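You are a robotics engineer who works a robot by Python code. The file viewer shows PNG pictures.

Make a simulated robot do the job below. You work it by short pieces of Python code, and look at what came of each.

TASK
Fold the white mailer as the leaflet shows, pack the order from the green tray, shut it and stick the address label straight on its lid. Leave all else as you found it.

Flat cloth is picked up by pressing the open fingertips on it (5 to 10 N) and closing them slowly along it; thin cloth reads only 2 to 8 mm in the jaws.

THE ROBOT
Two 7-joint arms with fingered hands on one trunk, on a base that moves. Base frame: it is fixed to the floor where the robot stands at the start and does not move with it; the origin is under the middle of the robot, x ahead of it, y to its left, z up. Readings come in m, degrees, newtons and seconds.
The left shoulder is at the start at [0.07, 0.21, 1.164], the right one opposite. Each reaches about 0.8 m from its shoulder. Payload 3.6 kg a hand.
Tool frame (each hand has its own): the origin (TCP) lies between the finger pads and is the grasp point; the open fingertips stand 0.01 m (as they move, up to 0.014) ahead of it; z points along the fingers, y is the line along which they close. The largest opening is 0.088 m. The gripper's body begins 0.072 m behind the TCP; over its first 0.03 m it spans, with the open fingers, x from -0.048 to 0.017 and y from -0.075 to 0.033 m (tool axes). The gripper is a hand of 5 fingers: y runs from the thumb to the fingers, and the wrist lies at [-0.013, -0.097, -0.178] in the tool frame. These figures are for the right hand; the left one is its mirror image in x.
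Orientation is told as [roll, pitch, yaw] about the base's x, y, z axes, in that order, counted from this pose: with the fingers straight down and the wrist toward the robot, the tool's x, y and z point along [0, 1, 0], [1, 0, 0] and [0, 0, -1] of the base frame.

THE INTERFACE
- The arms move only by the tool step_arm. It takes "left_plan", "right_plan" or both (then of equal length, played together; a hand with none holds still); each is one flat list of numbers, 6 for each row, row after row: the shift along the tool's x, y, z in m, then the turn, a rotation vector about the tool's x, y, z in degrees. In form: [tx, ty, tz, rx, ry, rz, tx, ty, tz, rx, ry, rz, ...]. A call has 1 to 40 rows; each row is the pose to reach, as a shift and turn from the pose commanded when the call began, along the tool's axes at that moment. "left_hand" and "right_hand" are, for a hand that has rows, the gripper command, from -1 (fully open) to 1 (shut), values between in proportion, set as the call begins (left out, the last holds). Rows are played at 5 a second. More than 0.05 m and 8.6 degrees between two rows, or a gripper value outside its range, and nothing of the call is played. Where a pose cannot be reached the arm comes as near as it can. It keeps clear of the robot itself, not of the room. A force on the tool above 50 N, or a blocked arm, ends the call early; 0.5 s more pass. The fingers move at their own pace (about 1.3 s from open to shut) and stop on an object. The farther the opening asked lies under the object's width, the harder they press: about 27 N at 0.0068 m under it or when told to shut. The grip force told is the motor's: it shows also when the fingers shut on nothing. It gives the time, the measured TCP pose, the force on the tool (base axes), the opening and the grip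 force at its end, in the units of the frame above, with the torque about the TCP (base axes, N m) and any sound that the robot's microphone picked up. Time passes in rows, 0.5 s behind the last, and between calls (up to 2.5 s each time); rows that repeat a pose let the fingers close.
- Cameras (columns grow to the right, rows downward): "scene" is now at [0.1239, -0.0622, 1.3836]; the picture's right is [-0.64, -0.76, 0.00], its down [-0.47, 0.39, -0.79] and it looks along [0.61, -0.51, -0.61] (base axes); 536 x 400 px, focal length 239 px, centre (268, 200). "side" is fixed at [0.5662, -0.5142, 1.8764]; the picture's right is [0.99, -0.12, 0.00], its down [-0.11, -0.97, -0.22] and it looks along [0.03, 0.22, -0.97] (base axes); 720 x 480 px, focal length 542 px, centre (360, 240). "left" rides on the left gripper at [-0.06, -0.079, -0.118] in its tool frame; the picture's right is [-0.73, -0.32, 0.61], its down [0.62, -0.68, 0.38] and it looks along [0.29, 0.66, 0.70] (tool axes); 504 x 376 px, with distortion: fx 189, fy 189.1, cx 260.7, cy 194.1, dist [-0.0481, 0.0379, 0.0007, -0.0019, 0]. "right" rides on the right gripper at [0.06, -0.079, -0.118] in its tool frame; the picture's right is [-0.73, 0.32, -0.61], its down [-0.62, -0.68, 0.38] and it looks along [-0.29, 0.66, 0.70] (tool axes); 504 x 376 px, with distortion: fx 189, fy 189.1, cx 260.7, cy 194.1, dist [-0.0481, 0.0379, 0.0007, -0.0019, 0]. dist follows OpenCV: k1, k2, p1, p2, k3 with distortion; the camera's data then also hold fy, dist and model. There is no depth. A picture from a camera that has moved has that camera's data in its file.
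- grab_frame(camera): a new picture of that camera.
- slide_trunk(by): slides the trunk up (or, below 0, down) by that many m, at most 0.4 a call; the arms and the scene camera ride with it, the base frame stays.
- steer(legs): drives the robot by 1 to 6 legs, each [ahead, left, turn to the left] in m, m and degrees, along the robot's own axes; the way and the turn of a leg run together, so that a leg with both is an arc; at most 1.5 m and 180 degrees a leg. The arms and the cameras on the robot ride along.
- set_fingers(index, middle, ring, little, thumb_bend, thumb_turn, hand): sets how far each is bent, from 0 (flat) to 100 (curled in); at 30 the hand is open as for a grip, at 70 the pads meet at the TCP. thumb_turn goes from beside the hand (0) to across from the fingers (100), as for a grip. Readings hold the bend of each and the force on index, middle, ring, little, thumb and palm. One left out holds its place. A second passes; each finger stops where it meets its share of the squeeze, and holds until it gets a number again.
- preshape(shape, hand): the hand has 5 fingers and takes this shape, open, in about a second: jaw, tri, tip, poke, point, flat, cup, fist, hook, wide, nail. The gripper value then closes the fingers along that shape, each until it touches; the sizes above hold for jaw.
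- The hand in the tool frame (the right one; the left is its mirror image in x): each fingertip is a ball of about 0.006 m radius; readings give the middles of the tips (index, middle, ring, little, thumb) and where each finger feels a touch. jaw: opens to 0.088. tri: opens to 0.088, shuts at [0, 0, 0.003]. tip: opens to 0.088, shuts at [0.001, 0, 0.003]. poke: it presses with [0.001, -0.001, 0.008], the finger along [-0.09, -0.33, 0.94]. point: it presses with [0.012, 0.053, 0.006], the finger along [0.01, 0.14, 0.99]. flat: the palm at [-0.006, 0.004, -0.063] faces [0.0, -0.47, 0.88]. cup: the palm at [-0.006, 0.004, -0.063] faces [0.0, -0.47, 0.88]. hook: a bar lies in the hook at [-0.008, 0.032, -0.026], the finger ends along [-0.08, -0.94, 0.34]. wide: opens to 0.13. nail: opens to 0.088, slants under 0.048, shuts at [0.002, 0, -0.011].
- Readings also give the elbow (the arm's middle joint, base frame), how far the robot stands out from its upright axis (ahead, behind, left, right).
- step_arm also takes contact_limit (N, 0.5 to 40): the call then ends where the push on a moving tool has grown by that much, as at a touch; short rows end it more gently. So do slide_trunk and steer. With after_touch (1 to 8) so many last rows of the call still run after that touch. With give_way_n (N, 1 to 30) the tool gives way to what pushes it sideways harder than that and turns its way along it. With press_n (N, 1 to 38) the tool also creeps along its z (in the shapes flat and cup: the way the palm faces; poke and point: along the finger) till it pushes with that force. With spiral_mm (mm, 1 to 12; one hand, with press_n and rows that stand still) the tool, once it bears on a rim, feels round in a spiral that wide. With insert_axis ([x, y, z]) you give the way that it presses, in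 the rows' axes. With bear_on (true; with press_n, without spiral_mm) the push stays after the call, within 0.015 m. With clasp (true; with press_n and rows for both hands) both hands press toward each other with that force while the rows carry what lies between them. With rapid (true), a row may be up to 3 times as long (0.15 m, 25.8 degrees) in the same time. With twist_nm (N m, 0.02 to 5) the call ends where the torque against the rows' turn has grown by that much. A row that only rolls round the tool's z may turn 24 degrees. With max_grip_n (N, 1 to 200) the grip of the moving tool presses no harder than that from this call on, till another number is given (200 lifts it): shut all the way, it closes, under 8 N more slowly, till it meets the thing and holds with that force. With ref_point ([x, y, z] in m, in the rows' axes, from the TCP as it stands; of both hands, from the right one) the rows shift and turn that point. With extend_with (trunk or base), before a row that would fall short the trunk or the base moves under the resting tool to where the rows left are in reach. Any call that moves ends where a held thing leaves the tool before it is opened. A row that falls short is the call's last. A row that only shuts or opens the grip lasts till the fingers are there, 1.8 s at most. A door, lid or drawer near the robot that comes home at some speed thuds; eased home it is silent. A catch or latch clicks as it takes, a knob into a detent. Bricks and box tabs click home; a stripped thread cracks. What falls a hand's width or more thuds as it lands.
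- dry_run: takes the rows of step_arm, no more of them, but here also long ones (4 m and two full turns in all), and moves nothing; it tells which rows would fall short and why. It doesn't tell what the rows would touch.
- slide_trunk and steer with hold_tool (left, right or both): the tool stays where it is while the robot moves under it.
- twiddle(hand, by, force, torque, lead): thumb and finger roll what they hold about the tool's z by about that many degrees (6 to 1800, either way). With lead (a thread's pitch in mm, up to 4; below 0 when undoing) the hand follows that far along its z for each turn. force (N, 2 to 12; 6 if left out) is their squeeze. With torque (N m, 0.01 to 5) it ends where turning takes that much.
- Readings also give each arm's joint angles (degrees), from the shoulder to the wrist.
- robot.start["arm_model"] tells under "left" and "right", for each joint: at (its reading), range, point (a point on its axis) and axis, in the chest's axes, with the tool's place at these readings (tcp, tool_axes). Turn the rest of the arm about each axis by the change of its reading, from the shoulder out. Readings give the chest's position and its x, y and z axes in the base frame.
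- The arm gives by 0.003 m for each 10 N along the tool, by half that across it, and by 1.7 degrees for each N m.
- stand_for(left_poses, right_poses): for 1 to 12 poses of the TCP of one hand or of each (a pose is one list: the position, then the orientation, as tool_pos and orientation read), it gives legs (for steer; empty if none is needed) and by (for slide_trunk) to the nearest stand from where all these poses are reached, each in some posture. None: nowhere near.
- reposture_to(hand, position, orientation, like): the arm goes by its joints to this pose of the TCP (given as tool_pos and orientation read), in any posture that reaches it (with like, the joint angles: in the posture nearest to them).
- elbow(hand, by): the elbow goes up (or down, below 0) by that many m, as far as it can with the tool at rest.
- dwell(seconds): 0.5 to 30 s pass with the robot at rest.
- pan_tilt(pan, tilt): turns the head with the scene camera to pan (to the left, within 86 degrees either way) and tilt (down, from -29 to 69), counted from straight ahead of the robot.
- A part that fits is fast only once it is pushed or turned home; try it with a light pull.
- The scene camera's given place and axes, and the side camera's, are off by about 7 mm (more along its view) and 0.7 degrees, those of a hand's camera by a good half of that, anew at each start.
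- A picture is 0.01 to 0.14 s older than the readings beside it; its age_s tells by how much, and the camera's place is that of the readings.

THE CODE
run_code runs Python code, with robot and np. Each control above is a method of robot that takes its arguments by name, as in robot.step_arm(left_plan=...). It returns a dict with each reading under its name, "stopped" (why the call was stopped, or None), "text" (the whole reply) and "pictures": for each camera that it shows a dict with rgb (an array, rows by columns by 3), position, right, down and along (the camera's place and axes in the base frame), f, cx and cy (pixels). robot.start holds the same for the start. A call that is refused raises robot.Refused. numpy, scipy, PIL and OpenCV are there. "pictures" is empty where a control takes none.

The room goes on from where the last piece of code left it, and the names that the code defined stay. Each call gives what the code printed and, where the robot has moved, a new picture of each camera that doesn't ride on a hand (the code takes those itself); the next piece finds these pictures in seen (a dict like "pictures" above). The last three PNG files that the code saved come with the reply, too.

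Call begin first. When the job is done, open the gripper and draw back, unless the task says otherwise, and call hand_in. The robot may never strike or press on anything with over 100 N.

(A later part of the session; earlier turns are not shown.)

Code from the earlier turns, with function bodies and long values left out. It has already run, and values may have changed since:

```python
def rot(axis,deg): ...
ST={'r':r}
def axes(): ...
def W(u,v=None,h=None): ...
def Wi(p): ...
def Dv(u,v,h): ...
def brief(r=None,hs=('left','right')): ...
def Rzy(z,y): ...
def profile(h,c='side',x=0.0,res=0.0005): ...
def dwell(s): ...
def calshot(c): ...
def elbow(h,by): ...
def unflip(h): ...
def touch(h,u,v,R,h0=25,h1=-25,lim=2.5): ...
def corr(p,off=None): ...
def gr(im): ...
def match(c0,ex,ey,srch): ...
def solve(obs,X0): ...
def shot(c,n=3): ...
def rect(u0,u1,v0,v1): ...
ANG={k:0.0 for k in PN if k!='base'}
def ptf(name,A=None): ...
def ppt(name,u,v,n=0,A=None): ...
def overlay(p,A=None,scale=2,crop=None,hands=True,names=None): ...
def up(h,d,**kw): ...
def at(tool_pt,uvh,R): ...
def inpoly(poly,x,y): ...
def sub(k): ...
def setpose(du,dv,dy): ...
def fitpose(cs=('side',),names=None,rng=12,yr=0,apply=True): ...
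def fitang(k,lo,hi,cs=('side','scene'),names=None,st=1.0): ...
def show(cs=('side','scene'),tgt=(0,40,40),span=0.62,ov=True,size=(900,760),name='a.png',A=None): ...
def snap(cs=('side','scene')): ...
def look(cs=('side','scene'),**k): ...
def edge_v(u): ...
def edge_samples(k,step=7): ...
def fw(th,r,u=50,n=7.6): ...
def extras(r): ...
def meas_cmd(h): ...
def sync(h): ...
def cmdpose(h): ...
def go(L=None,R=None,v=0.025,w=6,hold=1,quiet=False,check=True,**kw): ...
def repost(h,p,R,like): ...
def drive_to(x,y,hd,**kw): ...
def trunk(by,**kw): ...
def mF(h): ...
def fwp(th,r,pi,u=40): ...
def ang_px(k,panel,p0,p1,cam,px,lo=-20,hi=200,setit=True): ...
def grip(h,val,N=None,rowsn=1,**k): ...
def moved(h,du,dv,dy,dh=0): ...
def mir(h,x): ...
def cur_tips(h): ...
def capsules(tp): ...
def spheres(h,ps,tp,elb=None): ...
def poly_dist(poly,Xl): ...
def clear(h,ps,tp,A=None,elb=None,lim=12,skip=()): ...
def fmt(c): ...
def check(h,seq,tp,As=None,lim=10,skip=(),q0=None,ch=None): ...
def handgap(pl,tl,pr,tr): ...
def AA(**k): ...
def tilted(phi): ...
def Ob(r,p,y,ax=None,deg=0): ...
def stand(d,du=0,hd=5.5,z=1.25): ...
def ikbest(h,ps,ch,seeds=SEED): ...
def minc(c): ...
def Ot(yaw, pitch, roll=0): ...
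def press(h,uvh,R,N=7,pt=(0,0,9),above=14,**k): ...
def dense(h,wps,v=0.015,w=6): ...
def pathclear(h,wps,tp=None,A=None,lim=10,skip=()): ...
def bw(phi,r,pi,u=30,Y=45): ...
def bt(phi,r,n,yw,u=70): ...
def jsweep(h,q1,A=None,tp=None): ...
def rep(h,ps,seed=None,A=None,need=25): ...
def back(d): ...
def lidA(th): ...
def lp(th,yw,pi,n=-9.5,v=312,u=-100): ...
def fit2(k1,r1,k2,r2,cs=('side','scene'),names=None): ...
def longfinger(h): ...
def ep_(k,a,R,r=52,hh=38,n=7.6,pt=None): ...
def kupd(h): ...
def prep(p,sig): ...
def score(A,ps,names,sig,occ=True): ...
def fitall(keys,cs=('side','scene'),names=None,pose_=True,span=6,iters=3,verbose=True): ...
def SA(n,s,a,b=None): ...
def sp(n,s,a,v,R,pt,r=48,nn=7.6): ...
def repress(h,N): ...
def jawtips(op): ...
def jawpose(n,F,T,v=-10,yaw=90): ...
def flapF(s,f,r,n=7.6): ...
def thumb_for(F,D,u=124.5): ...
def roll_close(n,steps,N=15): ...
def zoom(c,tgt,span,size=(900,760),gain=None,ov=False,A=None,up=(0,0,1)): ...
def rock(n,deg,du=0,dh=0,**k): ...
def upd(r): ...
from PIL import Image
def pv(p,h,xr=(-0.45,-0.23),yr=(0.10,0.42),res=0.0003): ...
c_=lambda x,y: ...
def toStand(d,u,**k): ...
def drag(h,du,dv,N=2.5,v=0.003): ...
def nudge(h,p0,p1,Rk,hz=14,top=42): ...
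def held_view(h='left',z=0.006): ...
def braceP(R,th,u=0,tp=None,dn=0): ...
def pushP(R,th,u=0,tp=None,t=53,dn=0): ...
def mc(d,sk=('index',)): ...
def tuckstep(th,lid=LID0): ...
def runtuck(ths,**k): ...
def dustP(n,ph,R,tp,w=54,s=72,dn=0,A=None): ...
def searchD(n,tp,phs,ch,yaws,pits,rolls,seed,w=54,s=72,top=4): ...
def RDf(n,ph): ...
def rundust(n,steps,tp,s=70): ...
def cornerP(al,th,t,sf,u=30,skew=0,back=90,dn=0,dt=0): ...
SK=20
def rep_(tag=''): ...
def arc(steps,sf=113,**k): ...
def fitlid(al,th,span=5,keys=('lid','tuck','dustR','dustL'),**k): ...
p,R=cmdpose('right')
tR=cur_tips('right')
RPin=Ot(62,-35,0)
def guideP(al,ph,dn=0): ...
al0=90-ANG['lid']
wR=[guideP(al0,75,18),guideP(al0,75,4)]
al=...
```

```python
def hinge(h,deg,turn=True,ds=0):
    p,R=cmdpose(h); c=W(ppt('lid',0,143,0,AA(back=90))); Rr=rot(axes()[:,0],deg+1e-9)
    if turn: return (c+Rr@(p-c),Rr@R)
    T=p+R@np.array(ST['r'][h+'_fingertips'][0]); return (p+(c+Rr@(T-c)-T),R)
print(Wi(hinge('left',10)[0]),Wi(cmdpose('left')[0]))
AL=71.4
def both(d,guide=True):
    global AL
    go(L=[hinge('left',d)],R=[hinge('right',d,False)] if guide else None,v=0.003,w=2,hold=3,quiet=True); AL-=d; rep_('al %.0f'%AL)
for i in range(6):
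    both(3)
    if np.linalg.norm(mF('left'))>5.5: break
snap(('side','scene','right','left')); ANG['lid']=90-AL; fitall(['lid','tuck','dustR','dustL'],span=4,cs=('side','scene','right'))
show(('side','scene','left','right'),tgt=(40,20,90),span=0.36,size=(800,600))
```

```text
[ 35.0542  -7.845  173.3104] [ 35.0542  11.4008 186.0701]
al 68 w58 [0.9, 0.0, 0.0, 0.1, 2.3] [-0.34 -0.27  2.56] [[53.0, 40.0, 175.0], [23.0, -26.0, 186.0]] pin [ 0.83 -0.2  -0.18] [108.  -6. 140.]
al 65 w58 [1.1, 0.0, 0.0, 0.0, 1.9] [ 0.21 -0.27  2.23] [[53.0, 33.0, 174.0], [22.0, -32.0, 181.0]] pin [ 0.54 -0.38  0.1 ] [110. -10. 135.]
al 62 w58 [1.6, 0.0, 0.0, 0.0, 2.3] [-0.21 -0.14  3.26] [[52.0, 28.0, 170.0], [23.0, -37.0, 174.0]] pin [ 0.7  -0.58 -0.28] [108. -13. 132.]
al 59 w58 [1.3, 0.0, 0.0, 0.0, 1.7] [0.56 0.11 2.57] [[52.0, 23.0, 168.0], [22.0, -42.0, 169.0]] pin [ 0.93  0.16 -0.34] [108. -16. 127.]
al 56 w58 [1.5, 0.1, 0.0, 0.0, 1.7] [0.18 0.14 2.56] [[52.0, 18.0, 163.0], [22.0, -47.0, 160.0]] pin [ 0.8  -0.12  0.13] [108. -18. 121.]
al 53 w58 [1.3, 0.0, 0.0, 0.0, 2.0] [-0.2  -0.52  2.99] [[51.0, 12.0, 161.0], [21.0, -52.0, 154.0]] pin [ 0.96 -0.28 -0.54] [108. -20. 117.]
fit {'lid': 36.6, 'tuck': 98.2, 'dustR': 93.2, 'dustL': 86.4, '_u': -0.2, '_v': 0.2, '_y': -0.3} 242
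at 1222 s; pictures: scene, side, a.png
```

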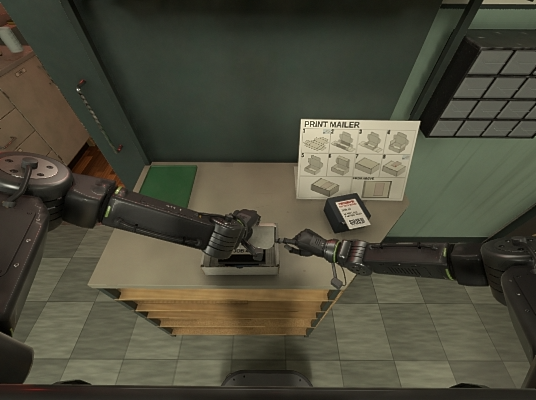

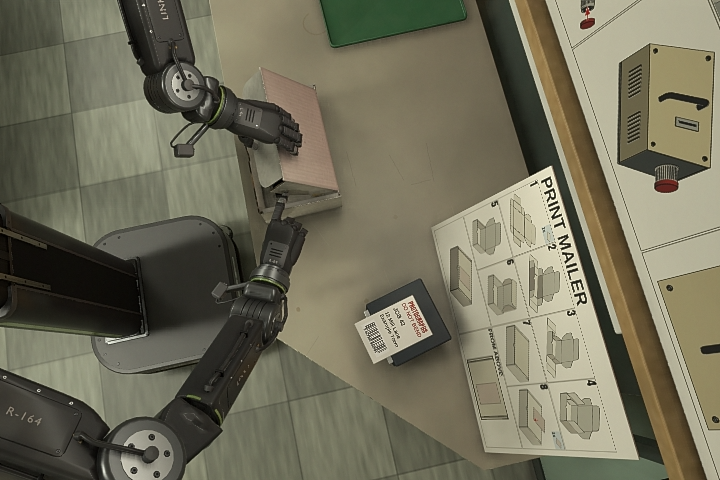

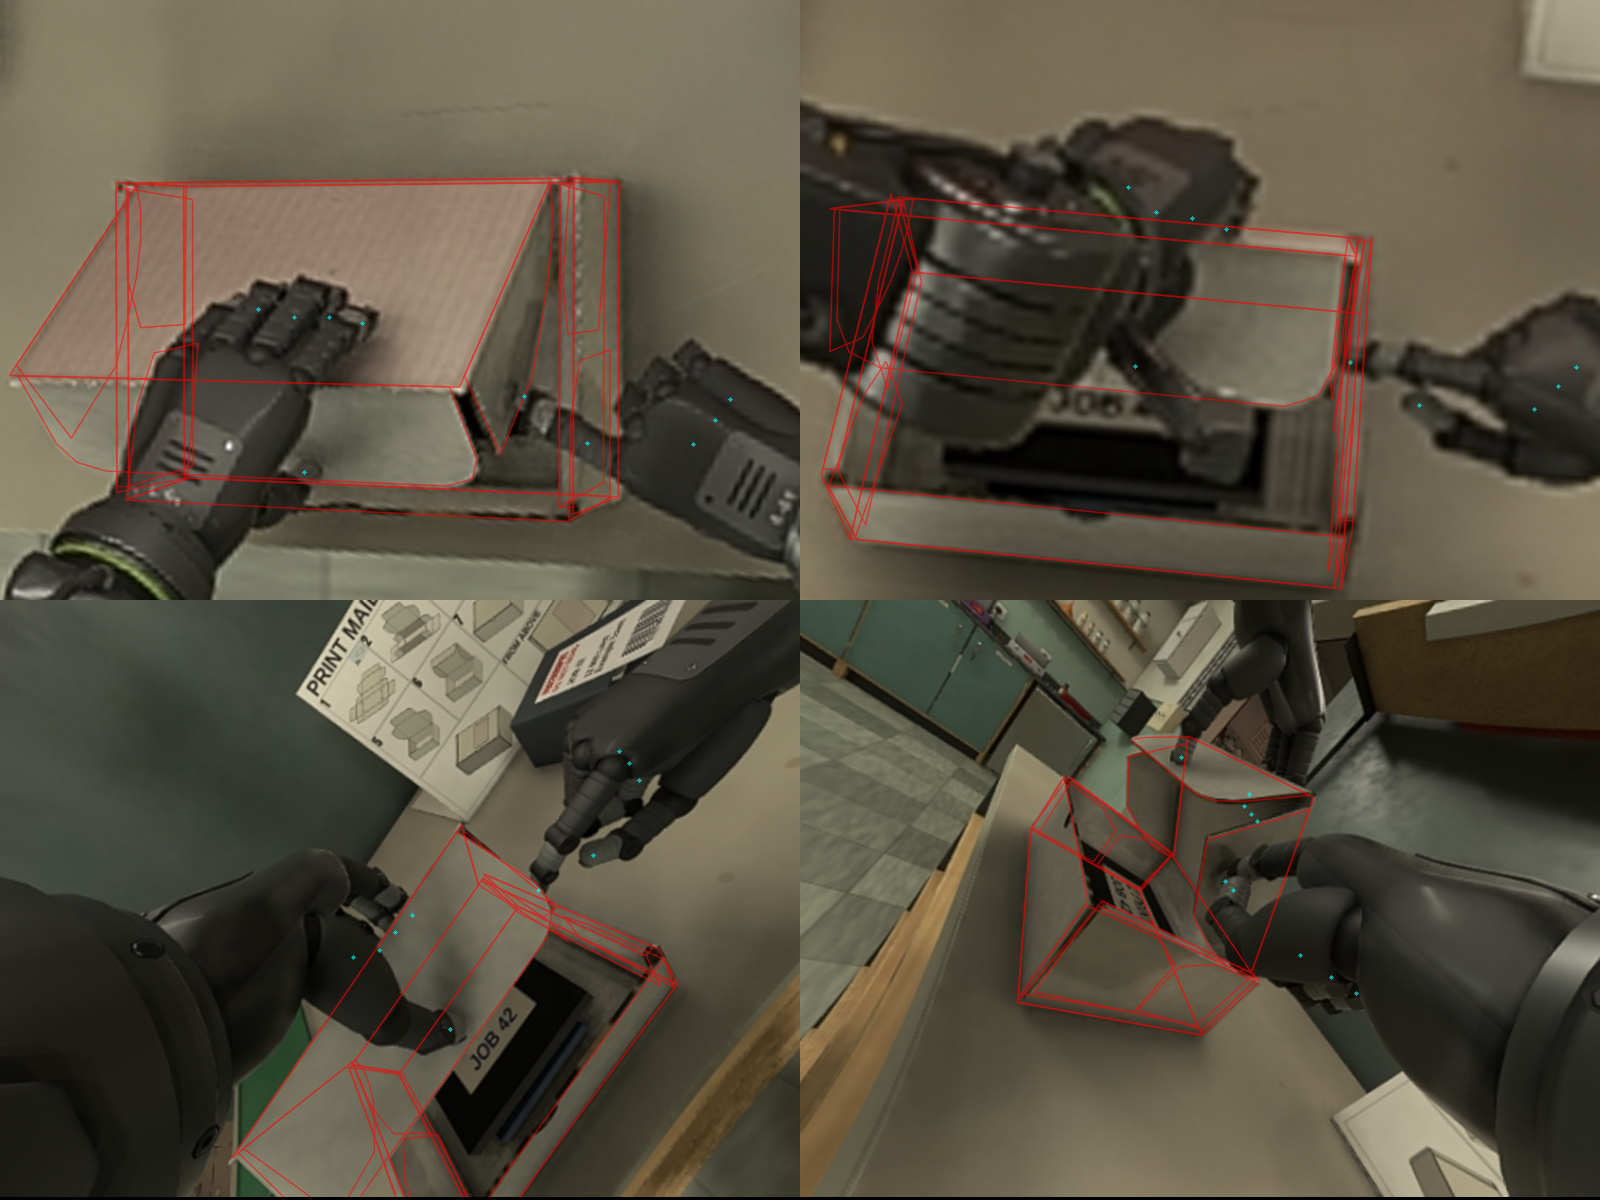

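```python
for i in range(6):
    both(2.5)
    if np.linalg.norm(mF('left'))>5.5: break
snap(('side','scene','right','left')); ANG['lid']=90-AL; fitall(['lid','tuck','dustR','dustL'],span=4,cs=('side','scene','right'))
show(('side','scene','left','right'),tgt=(0,0,80),span=0.36,size=(800,600)); brief()
```

```text
al 51 w58 [1.0, 0.0, 0.1, 0.0, 2.3] [ 0.44 -0.86  2.72] [[52.0, 9.0, 158.0], [22.0, -57.0, 149.0]] pin [ 0.71 -0.01  0.09] [110. -20. 112.]
al 48 w58 [1.6, 0.0, 0.1, 0.0, 2.4] [ 0.71 -0.85  2.87] [[52.0, 5.0, 155.0], [21.0, -61.0, 143.0]] pin [ 1.14  0.21 -0.5 ] [109. -25. 108.]
al 46 w58 [1.4, 0.1, 0.0, 0.0, 2.0] [ 0.88 -0.49  2.48] [[52.0, 1.0, 152.0], [22.0, -64.0, 138.0]] pin [ 0.93 -0.17 -0.02] [108. -25. 104.]
al 43 w58 [1.5, 0.0, 0.0, 0.0, 1.7] [ 0.69 -0.48  2.34] [[52.0, -3.0, 150.0], [22.0, -66.0, 131.0]] pin [ 0.67 -0.33 -0.1 ] [109. -27. 100.]
al 41 w58 [1.4, 0.0, 0.0, 0.0, 2.1] [ 0.06 -1.03  2.12] [[51.0, -6.0, 146.0], [22.0, -69.0, 124.0]] pin [0.4  0.07 0.1 ] [108. -27.  96.]
al 38 w58 [1.3, 0.0, 0.0, 0.0, 2.0] [ 0.49 -0.57  2.1 ] [[52.0, -10.0, 142.0], [22.0, -72.0, 118.0]] pin [ 0.88 -0.39  0.26] [111. -28.  91.]
fit {'lid': 52.3, 'tuck': 95.5, 'dustR': 92.0, 'dustL': 84.4, '_u': -0.2, '_v': -0.5, '_y': -0.4} 191
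 L uvh[ 34.6 -40.8 132.9] o[  8.6 -20.6 -21.9] F[ 0.5 -1.5  2.2] w57.6 g0.7 ff[1.3, 0.0, 0.0, 0.0, 2.0, 0.1] q[68, 31, -121, 113, -12, -71, 102]
 R uvh[153.3 -36.   61.1] o[  0.1 -35.1  63. ] F[ 1.  -0.1  0.6] w81.1 g0.0 ff[0.9, 0.0, 0.0, 0.1, 0.1, 0.0] q[54, 38, -114, 78, 54, 30, 6]
at 1229 s; pictures: scene, side, a.png
```

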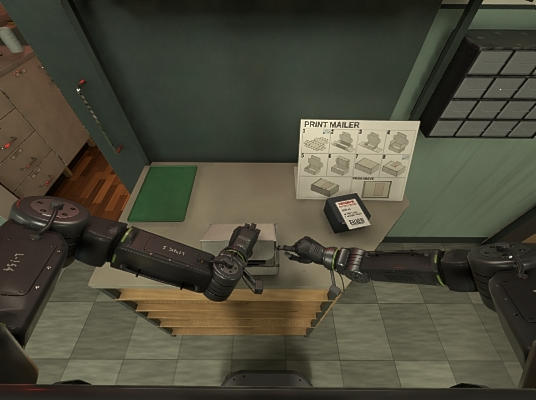

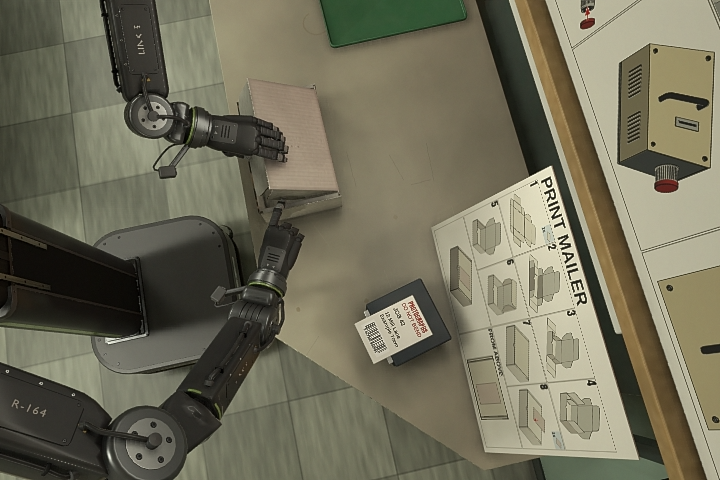

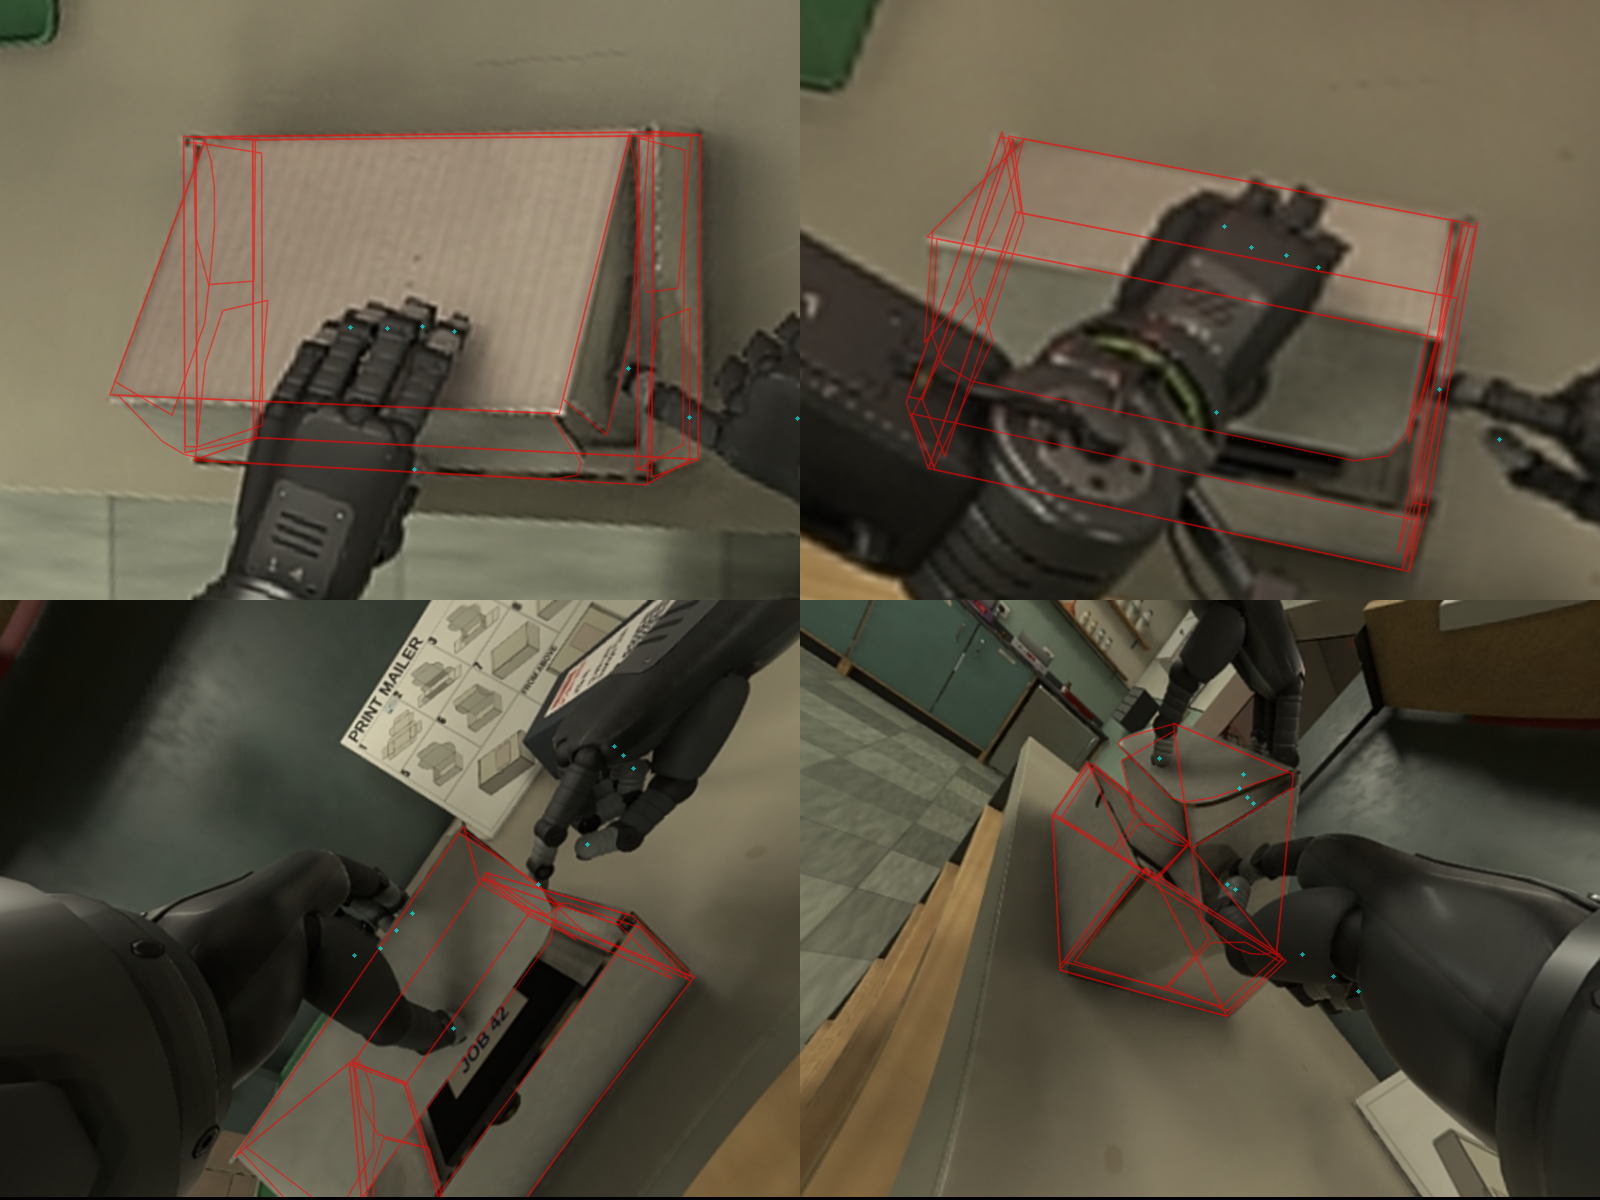

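```python
go(R=moved('right',30,-15,0,0),v=0.008,hold=2,quiet=True); rep_('free')
def along(h,ds,dn=0):
    p,R=cmdpose(h); a=np.radians(AL); return (p+Dv(0,-ds*np.cos(a)+dn*np.sin(a),ds*np.sin(a)+dn*np.cos(a)),R)
go(L=[along('left',-3.5)],v=0.002,hold=3,quiet=True); rep_('in')
for i in range(3): both(3,False)
snap(('side','scene','right','left')); ANG.update(lid=90-AL,tuck=100,dustR=88,dustL=88); fitall(['lid','tuck','front'],span=3,cs=('side','scene','right'))
Image.fromarray(np.hstack([zoom('side',(0,-70,75),270,up=axes()[:,1]),zoom('right',(60,-72,75),140)])).save('b.png')
show(('side','scene','left','right'),tgt=(0,0,80),span=0.36,size=(800,600))
```

```text
free w58 [1.3, 0.0, 0.0, 0.0, 1.8] [ 0.54 -0.97  1.55] [[52.0, -9.0, 142.0], [23.0, -71.0, 118.0]] pin [ 0.14 -0.61  0.36] [140. -43.  91.]
in w58 [1.2, 0.0, 0.0, 0.1, 2.5] [ 0.16 -2.01  2.68] [[52.0, -7.0, 138.0], [23.0, -69.0, 115.0]] pin [ 0.17  0.41 -0.09] [139. -43.  91.]
al 35 w58 [1.3, 0.1, 0.1, 0.0, 2.2] [ 0.06 -0.93  2.9 ] [[52.0, -11.0, 135.0], [23.0, -71.0, 109.0]] pin [-0.07 -0.33 -0.1 ] [140. -43.  91.]
al 32 w58 [1.3, 0.0, 0.1, 0.0, 2.4] [ 0.41 -1.68  2.49] [[53.0, -12.0, 130.0], [24.0, -71.0, 100.0]] pin [-0.46 -0.11  0.27] [140. -43.  91.]
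al 29 w58 [1.2, 0.0, 0.0, 0.0, 2.2] [-0.03 -1.65  2.18] [[53.0, -16.0, 126.0], [23.0, -74.0, 93.0]] pin [-0.3   0.09 -0.03] [140. -43.  91.]
fit {'lid': 63.2, 'tuck': 96.4, 'front': 87.3, '_u': 0.8, '_v': 0.4, '_y': 0.4} 252
at 1236 s; pictures: scene, side, b.png, a.png
```

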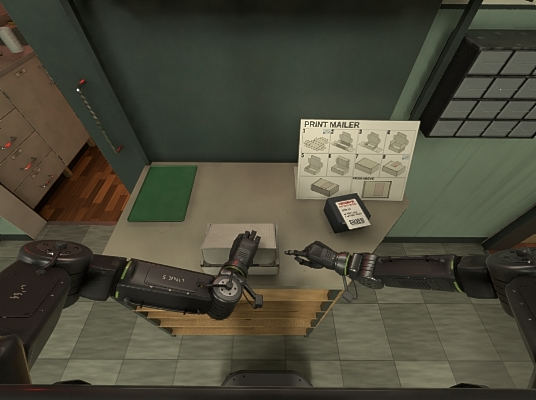

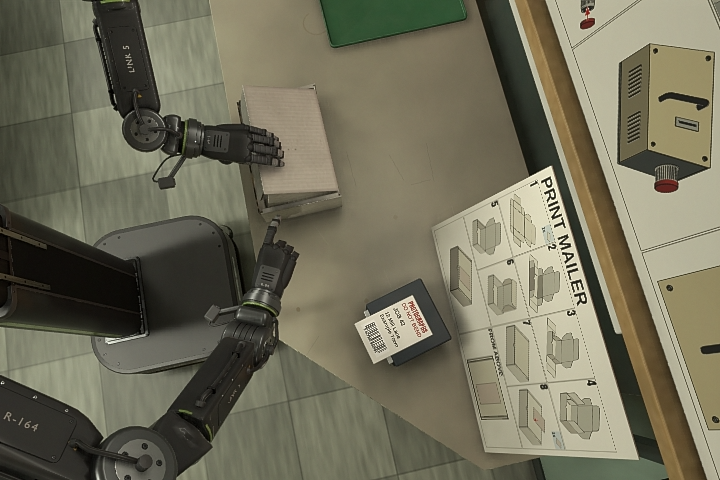

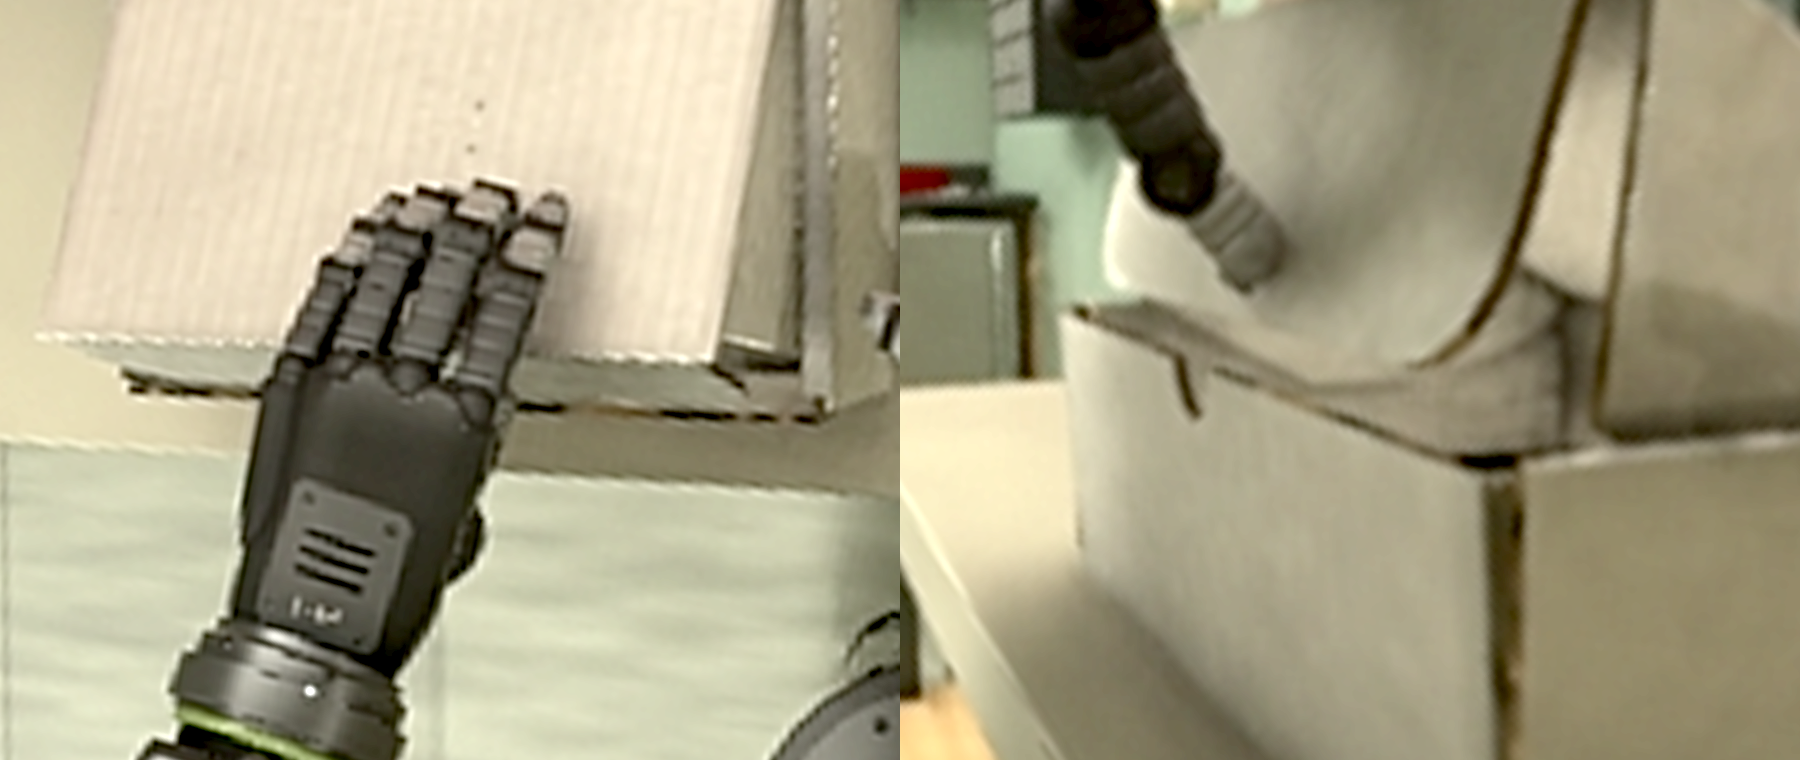

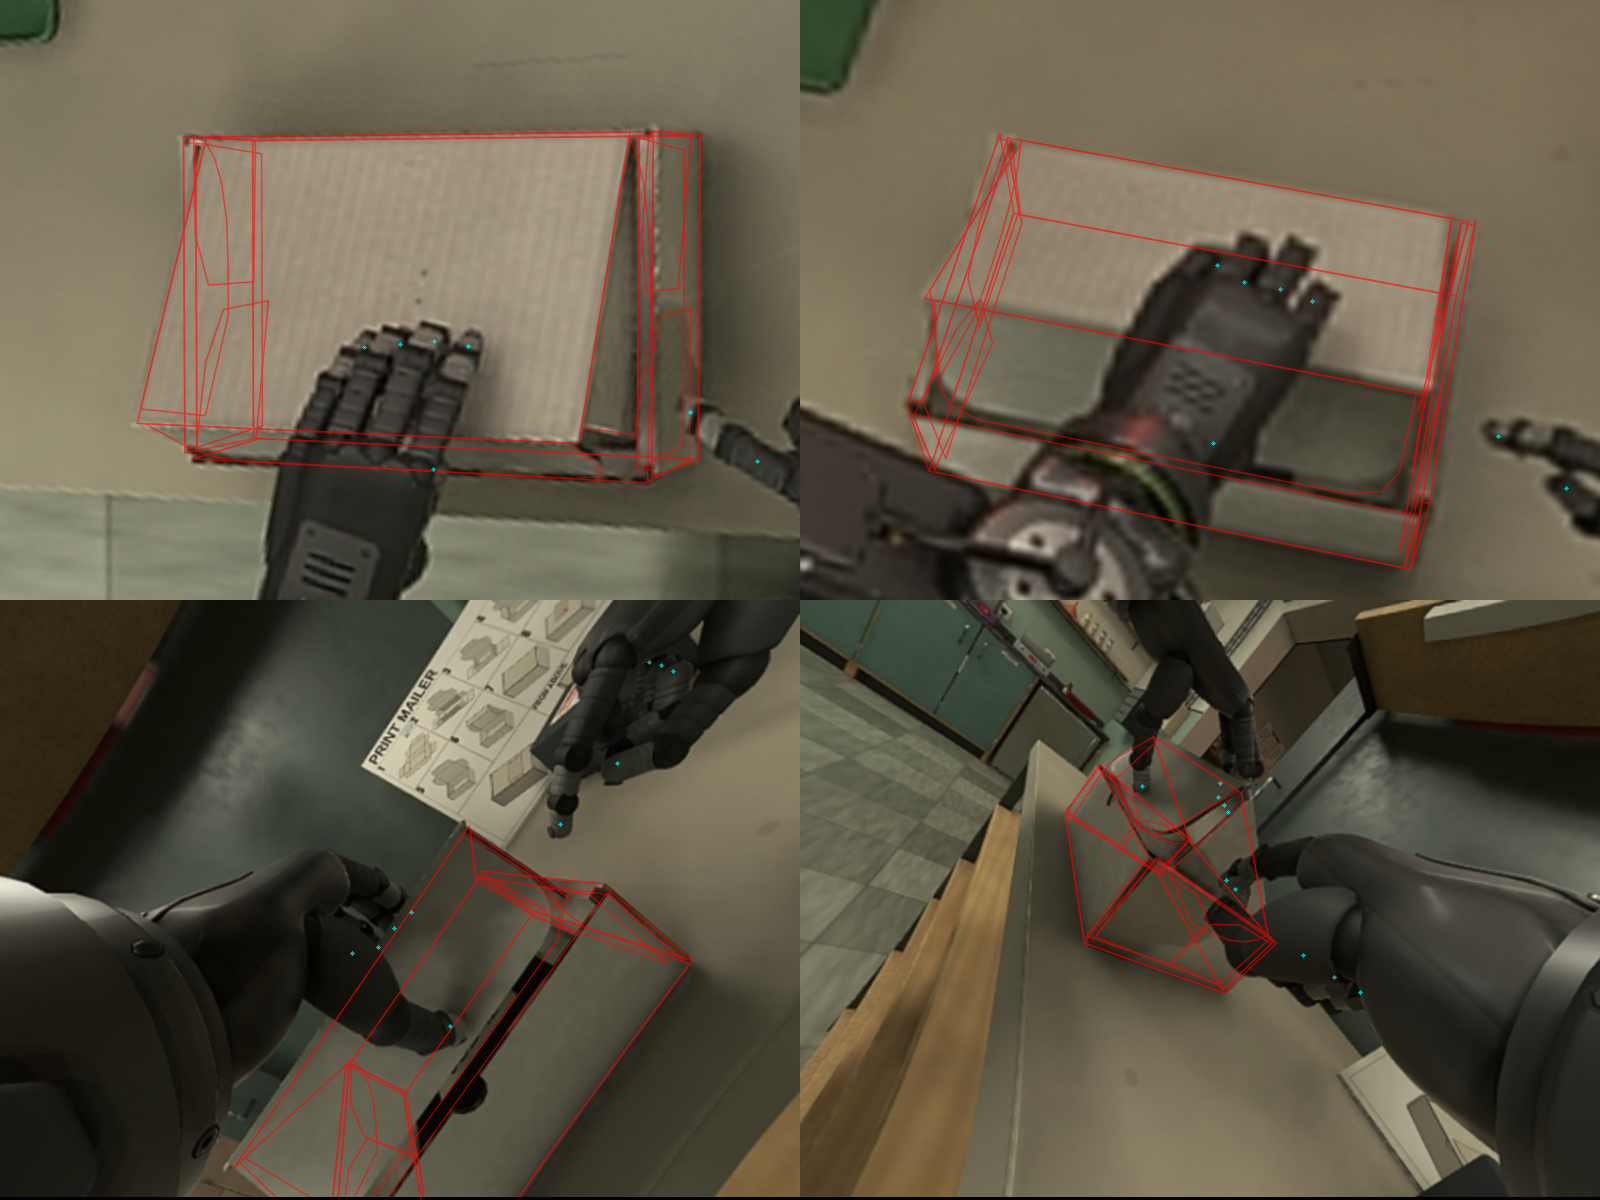

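```python
for i in range(4):
    both(1.5,False)
    if np.linalg.norm(mF('left'))>5.5: break
snap(('side','scene','right','left'))
Image.fromarray(np.hstack([zoom('side',(0,-70,75),270,up=axes()[:,1]),zoom('right',(60,-72,70),140)])).save('b.png')
Image.fromarray(zoom('left',(30,-72,70),200)).save('a.png')
```

```text
al 28 w58 [1.2, 0.0, 0.0, 0.0, 2.4] [ 0.74 -1.52  1.69] [[50.0, -18.0, 123.0], [21.0, -75.0, 89.0]] pin [-0.08 -0.01 -0.18] [139. -44.  91.]
al 26 w58 [1.2, 0.0, 0.0, 0.1, 2.2] [ 0.36 -0.39  1.81] [[51.0, -20.0, 122.0], [21.0, -76.0, 86.0]] pin [ 0.15 -0.23 -0.11] [139. -44.  91.]
al 25 w58 [1.1, 0.1, 0.0, 0.0, 2.3] [ 0.02 -1.74  1.82] [[52.0, -20.0, 120.0], [22.0, -75.0, 82.0]] pin [-0.49  0.02 -0.02] [139. -44.  91.]
al 23 w58 [1.6, 0.0, 0.0, 0.1, 4.4] [-0.35 -1.97  3.72] [[52.0, -21.0, 116.0], [23.0, -74.0, 78.0]] pin [0.27 0.03 0.  ] [139. -44.  91.]
at 1240 s; pictures: scene, side, b.png, a.png
```

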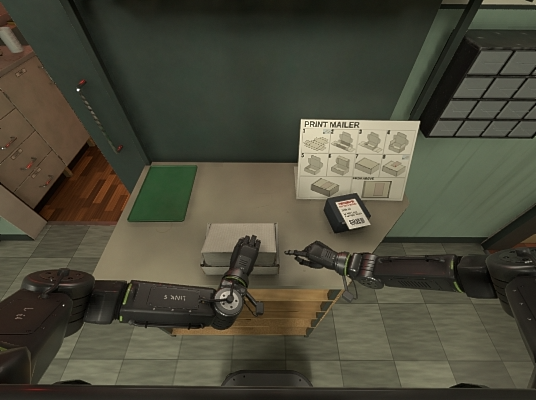

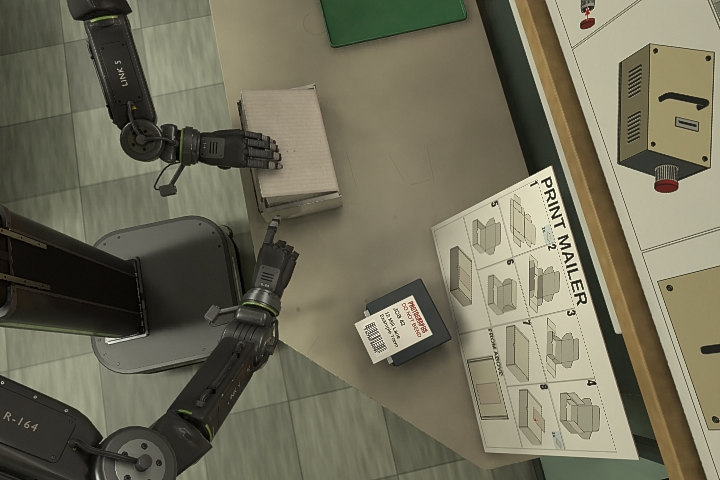

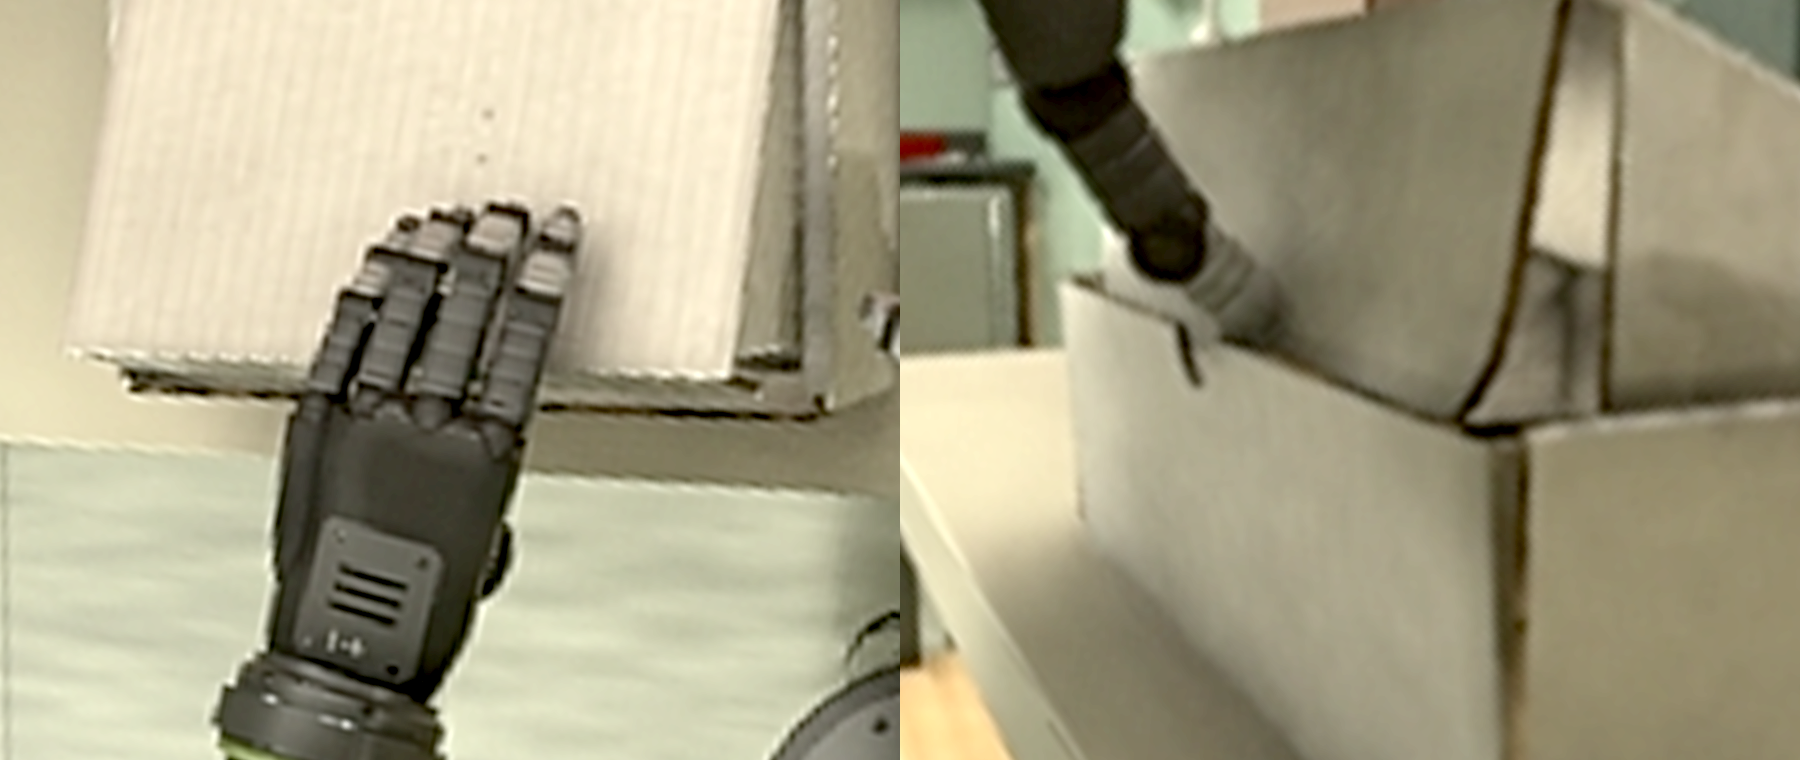

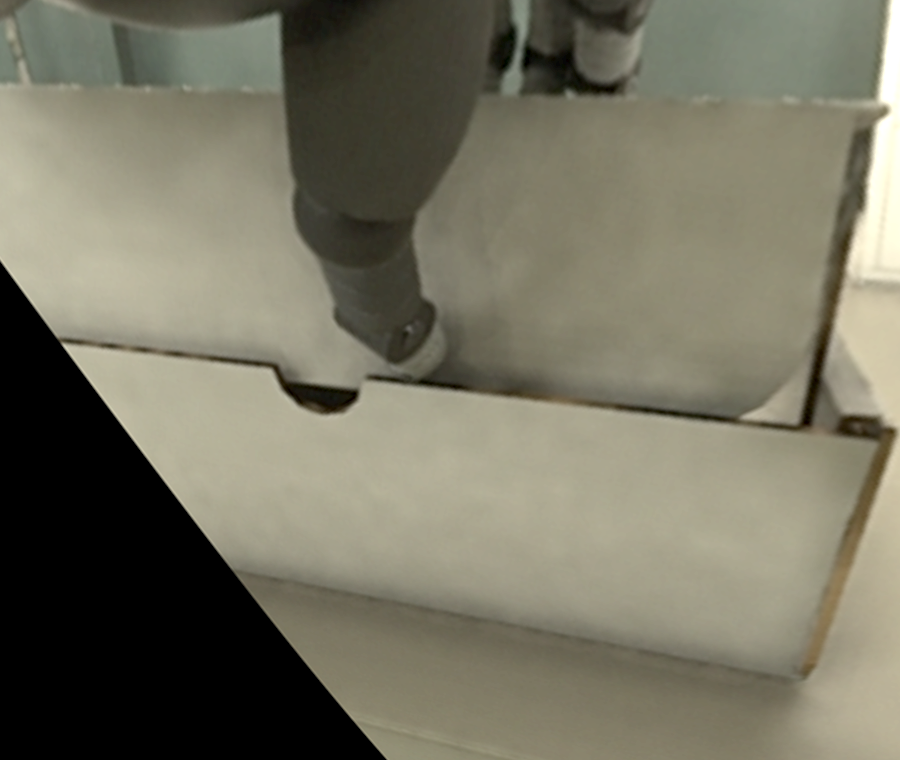

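```python
def rollidx(d,roll):
    global AL
    p,R=hinge('left',d); T=p+R@np.array(ST['r']['left_fingertips'][0]); Rr=rot(axes()[:,0],-(roll+d))
    go(L=[(T+Rr@(p-T),Rr@R)],v=0.002,w=2,hold=3,quiet=True); AL-=d; rep_('al %.0f'%AL)
rollidx(1.5,4); rollidx(2,5); rollidx(2.5,5)
snap(('side','scene','right','left'))
Image.fromarray(np.hstack([zoom('left',(30,-72,70),200),zoom('right',(60,-72,70),160)])).save('b.png')
```

```text
al 22 w58 [2.7, 0.2, 0.0, 0.1, 1.0] [-0.45 -1.41  2.27] [[51.0, -23.0, 115.0], [22.0, -77.0, 78.0]] pin [-0.08  0.11  0.43] [139. -44.  91.]
  STOPPED (6 rows): stopped in row 4 (left hand): the held thing left the tool; the commanded pose is now the measured one
al 20 w62 [1.7, 0.1, 0.0, 0.0, 0.0] [ 0.03 -0.61  0.9 ] [[52.0, -23.0, 113.0], [21.0, -82.0, 78.0]] pin [0.56 0.54 0.  ] [139. -44.  91.]
al 17 w61 [3.1, 0.0, 0.0, 0.1, 0.1] [0.46 1.3  2.51] [[53.0, -25.0, 110.0], [22.0, -86.0, 80.0]] pin [ 0.15  0.33 -0.28] [139. -44.  91.]
at 1244 s; pictures: scene, side, b.png
```

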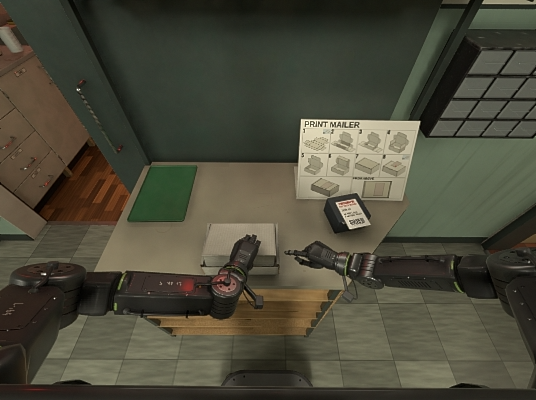

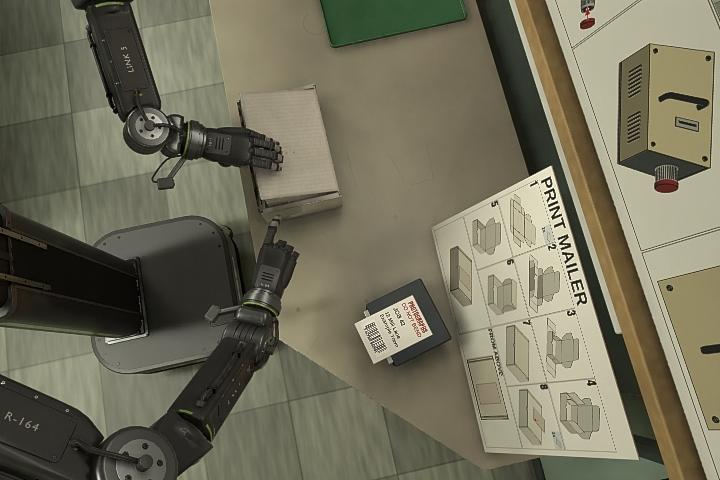

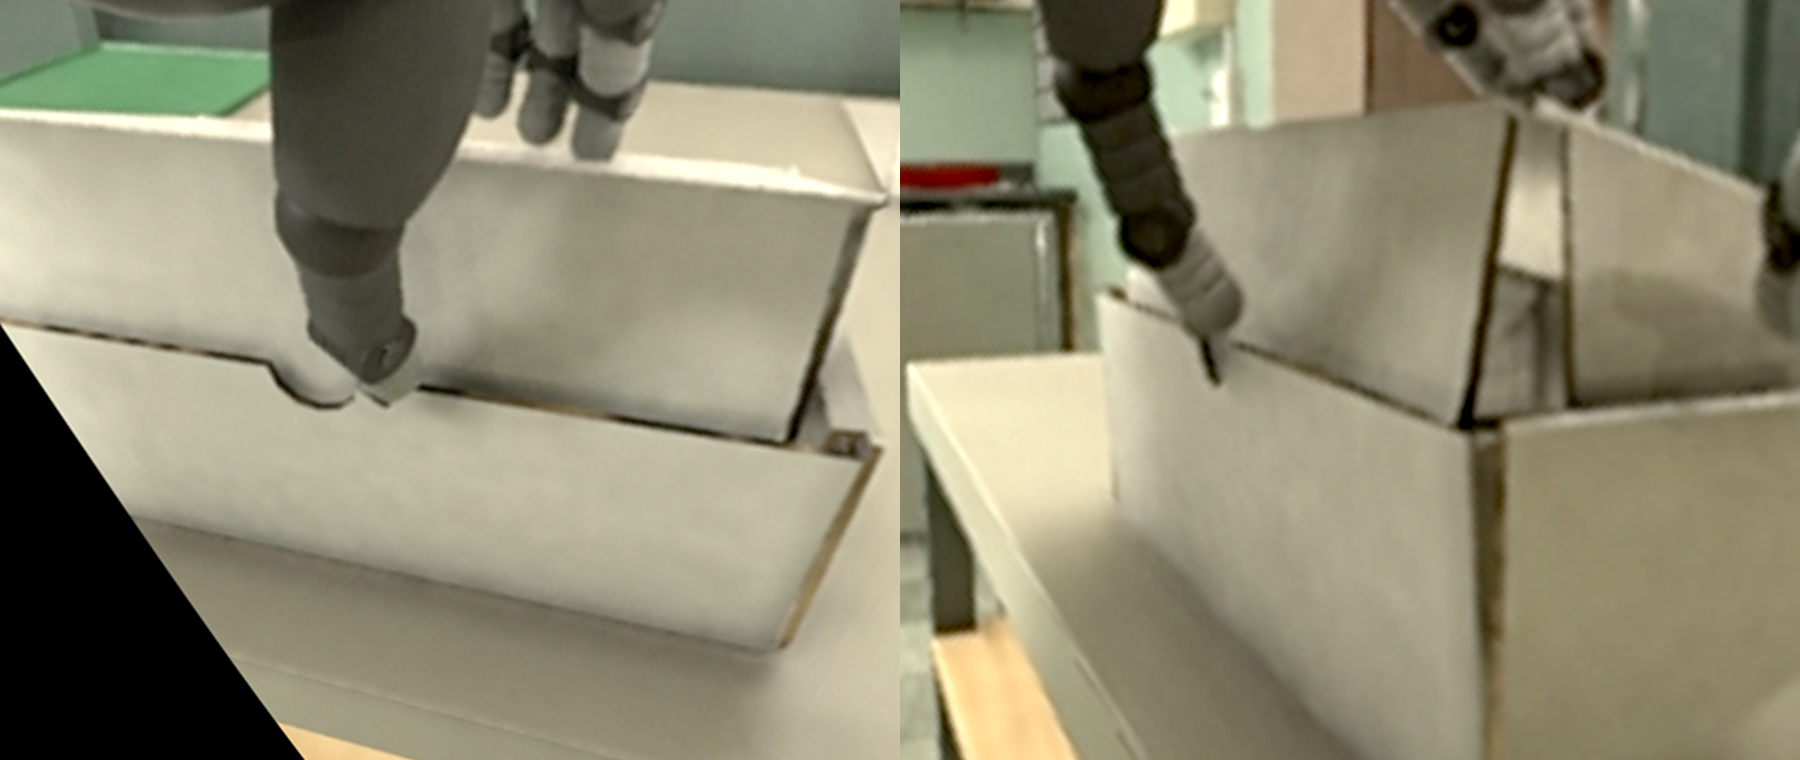

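```python
AL=19
for d,ro in ((2.5,6),(3,5),(3,3),(3,2),(2.5,0),(2,0),(1.5,0),(1.5,0)):
    rollidx(d,ro)
    if mF('left')[2]>7: break
snap(('side','scene','right','left'))
Image.fromarray(np.hstack([zoom('left',(30,-60,65),240),zoom('right',(60,-50,65),220)])).save('b.png')
```

```text
al 16 w61 [2.3, 0.1, 0.0, 0.0, 0.1] [0.04 1.82 2.41] [[52.0, -27.0, 103.0], [21.0, -91.0, 83.0]] pin [ 0.07 -0.16  0.12] [139. -44.  91.]
al 14 w60 [2.0, 0.0, 0.0, 0.0, 0.0] [-0.57  0.93  1.92] [[53.0, -28.0, 98.0], [23.0, -92.0, 81.0]] pin [0.05 0.09 0.05] [139. -44.  91.]
al 10 w62 [1.9, 0.0, 0.1, 0.0, 0.0] [-0.46  0.43  1.84] [[53.0, -31.0, 91.0], [22.0, -96.0, 79.0]] pin [-0.42  0.21  0.01] [139. -44.  91.]
al 8 w60 [1.9, 0.0, 0.0, 0.1, 0.1] [0.43 0.35 1.9 ] [[52.0, -30.0, 88.0], [22.0, -96.0, 76.0]] pin [0.12 0.16 0.02] [139. -44.  91.]
al 5 w60 [0.7, 0.3, 0.0, 0.1, 0.1] [0.67 0.19 1.76] [[51.0, -31.0, 83.0], [21.0, -98.0, 72.0]] pin [-0.17  0.07 -0.37] [139. -44.  91.]
al 3 w60 [0.0, 1.7, 0.1, 0.1, 0.0] [ 0.09 -0.28  2.  ] [[50.0, -32.0, 80.0], [20.0, -98.0, 69.0]] pin [0.25 0.55 0.11] [139. -44.  91.]
al 2 w60 [0.8, 0.6, 0.0, 0.0, 0.0] [-0.23 -0.17  1.3 ] [[52.0, -31.0, 77.0], [21.0, -97.0, 66.0]] pin [-0.01  0.08 -0.05] [139. -44.  91.]
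al 0 w61 [0.0, 2.8, 0.0, 0.0, 0.0] [-0.5  -0.13  3.13] [[53.0, -32.0, 74.0], [22.0, -98.0, 63.0]] pin [-0.12 -0.02  0.21] [139. -44.  91.]
at 1255 s; pictures: scene, side, b.png
```

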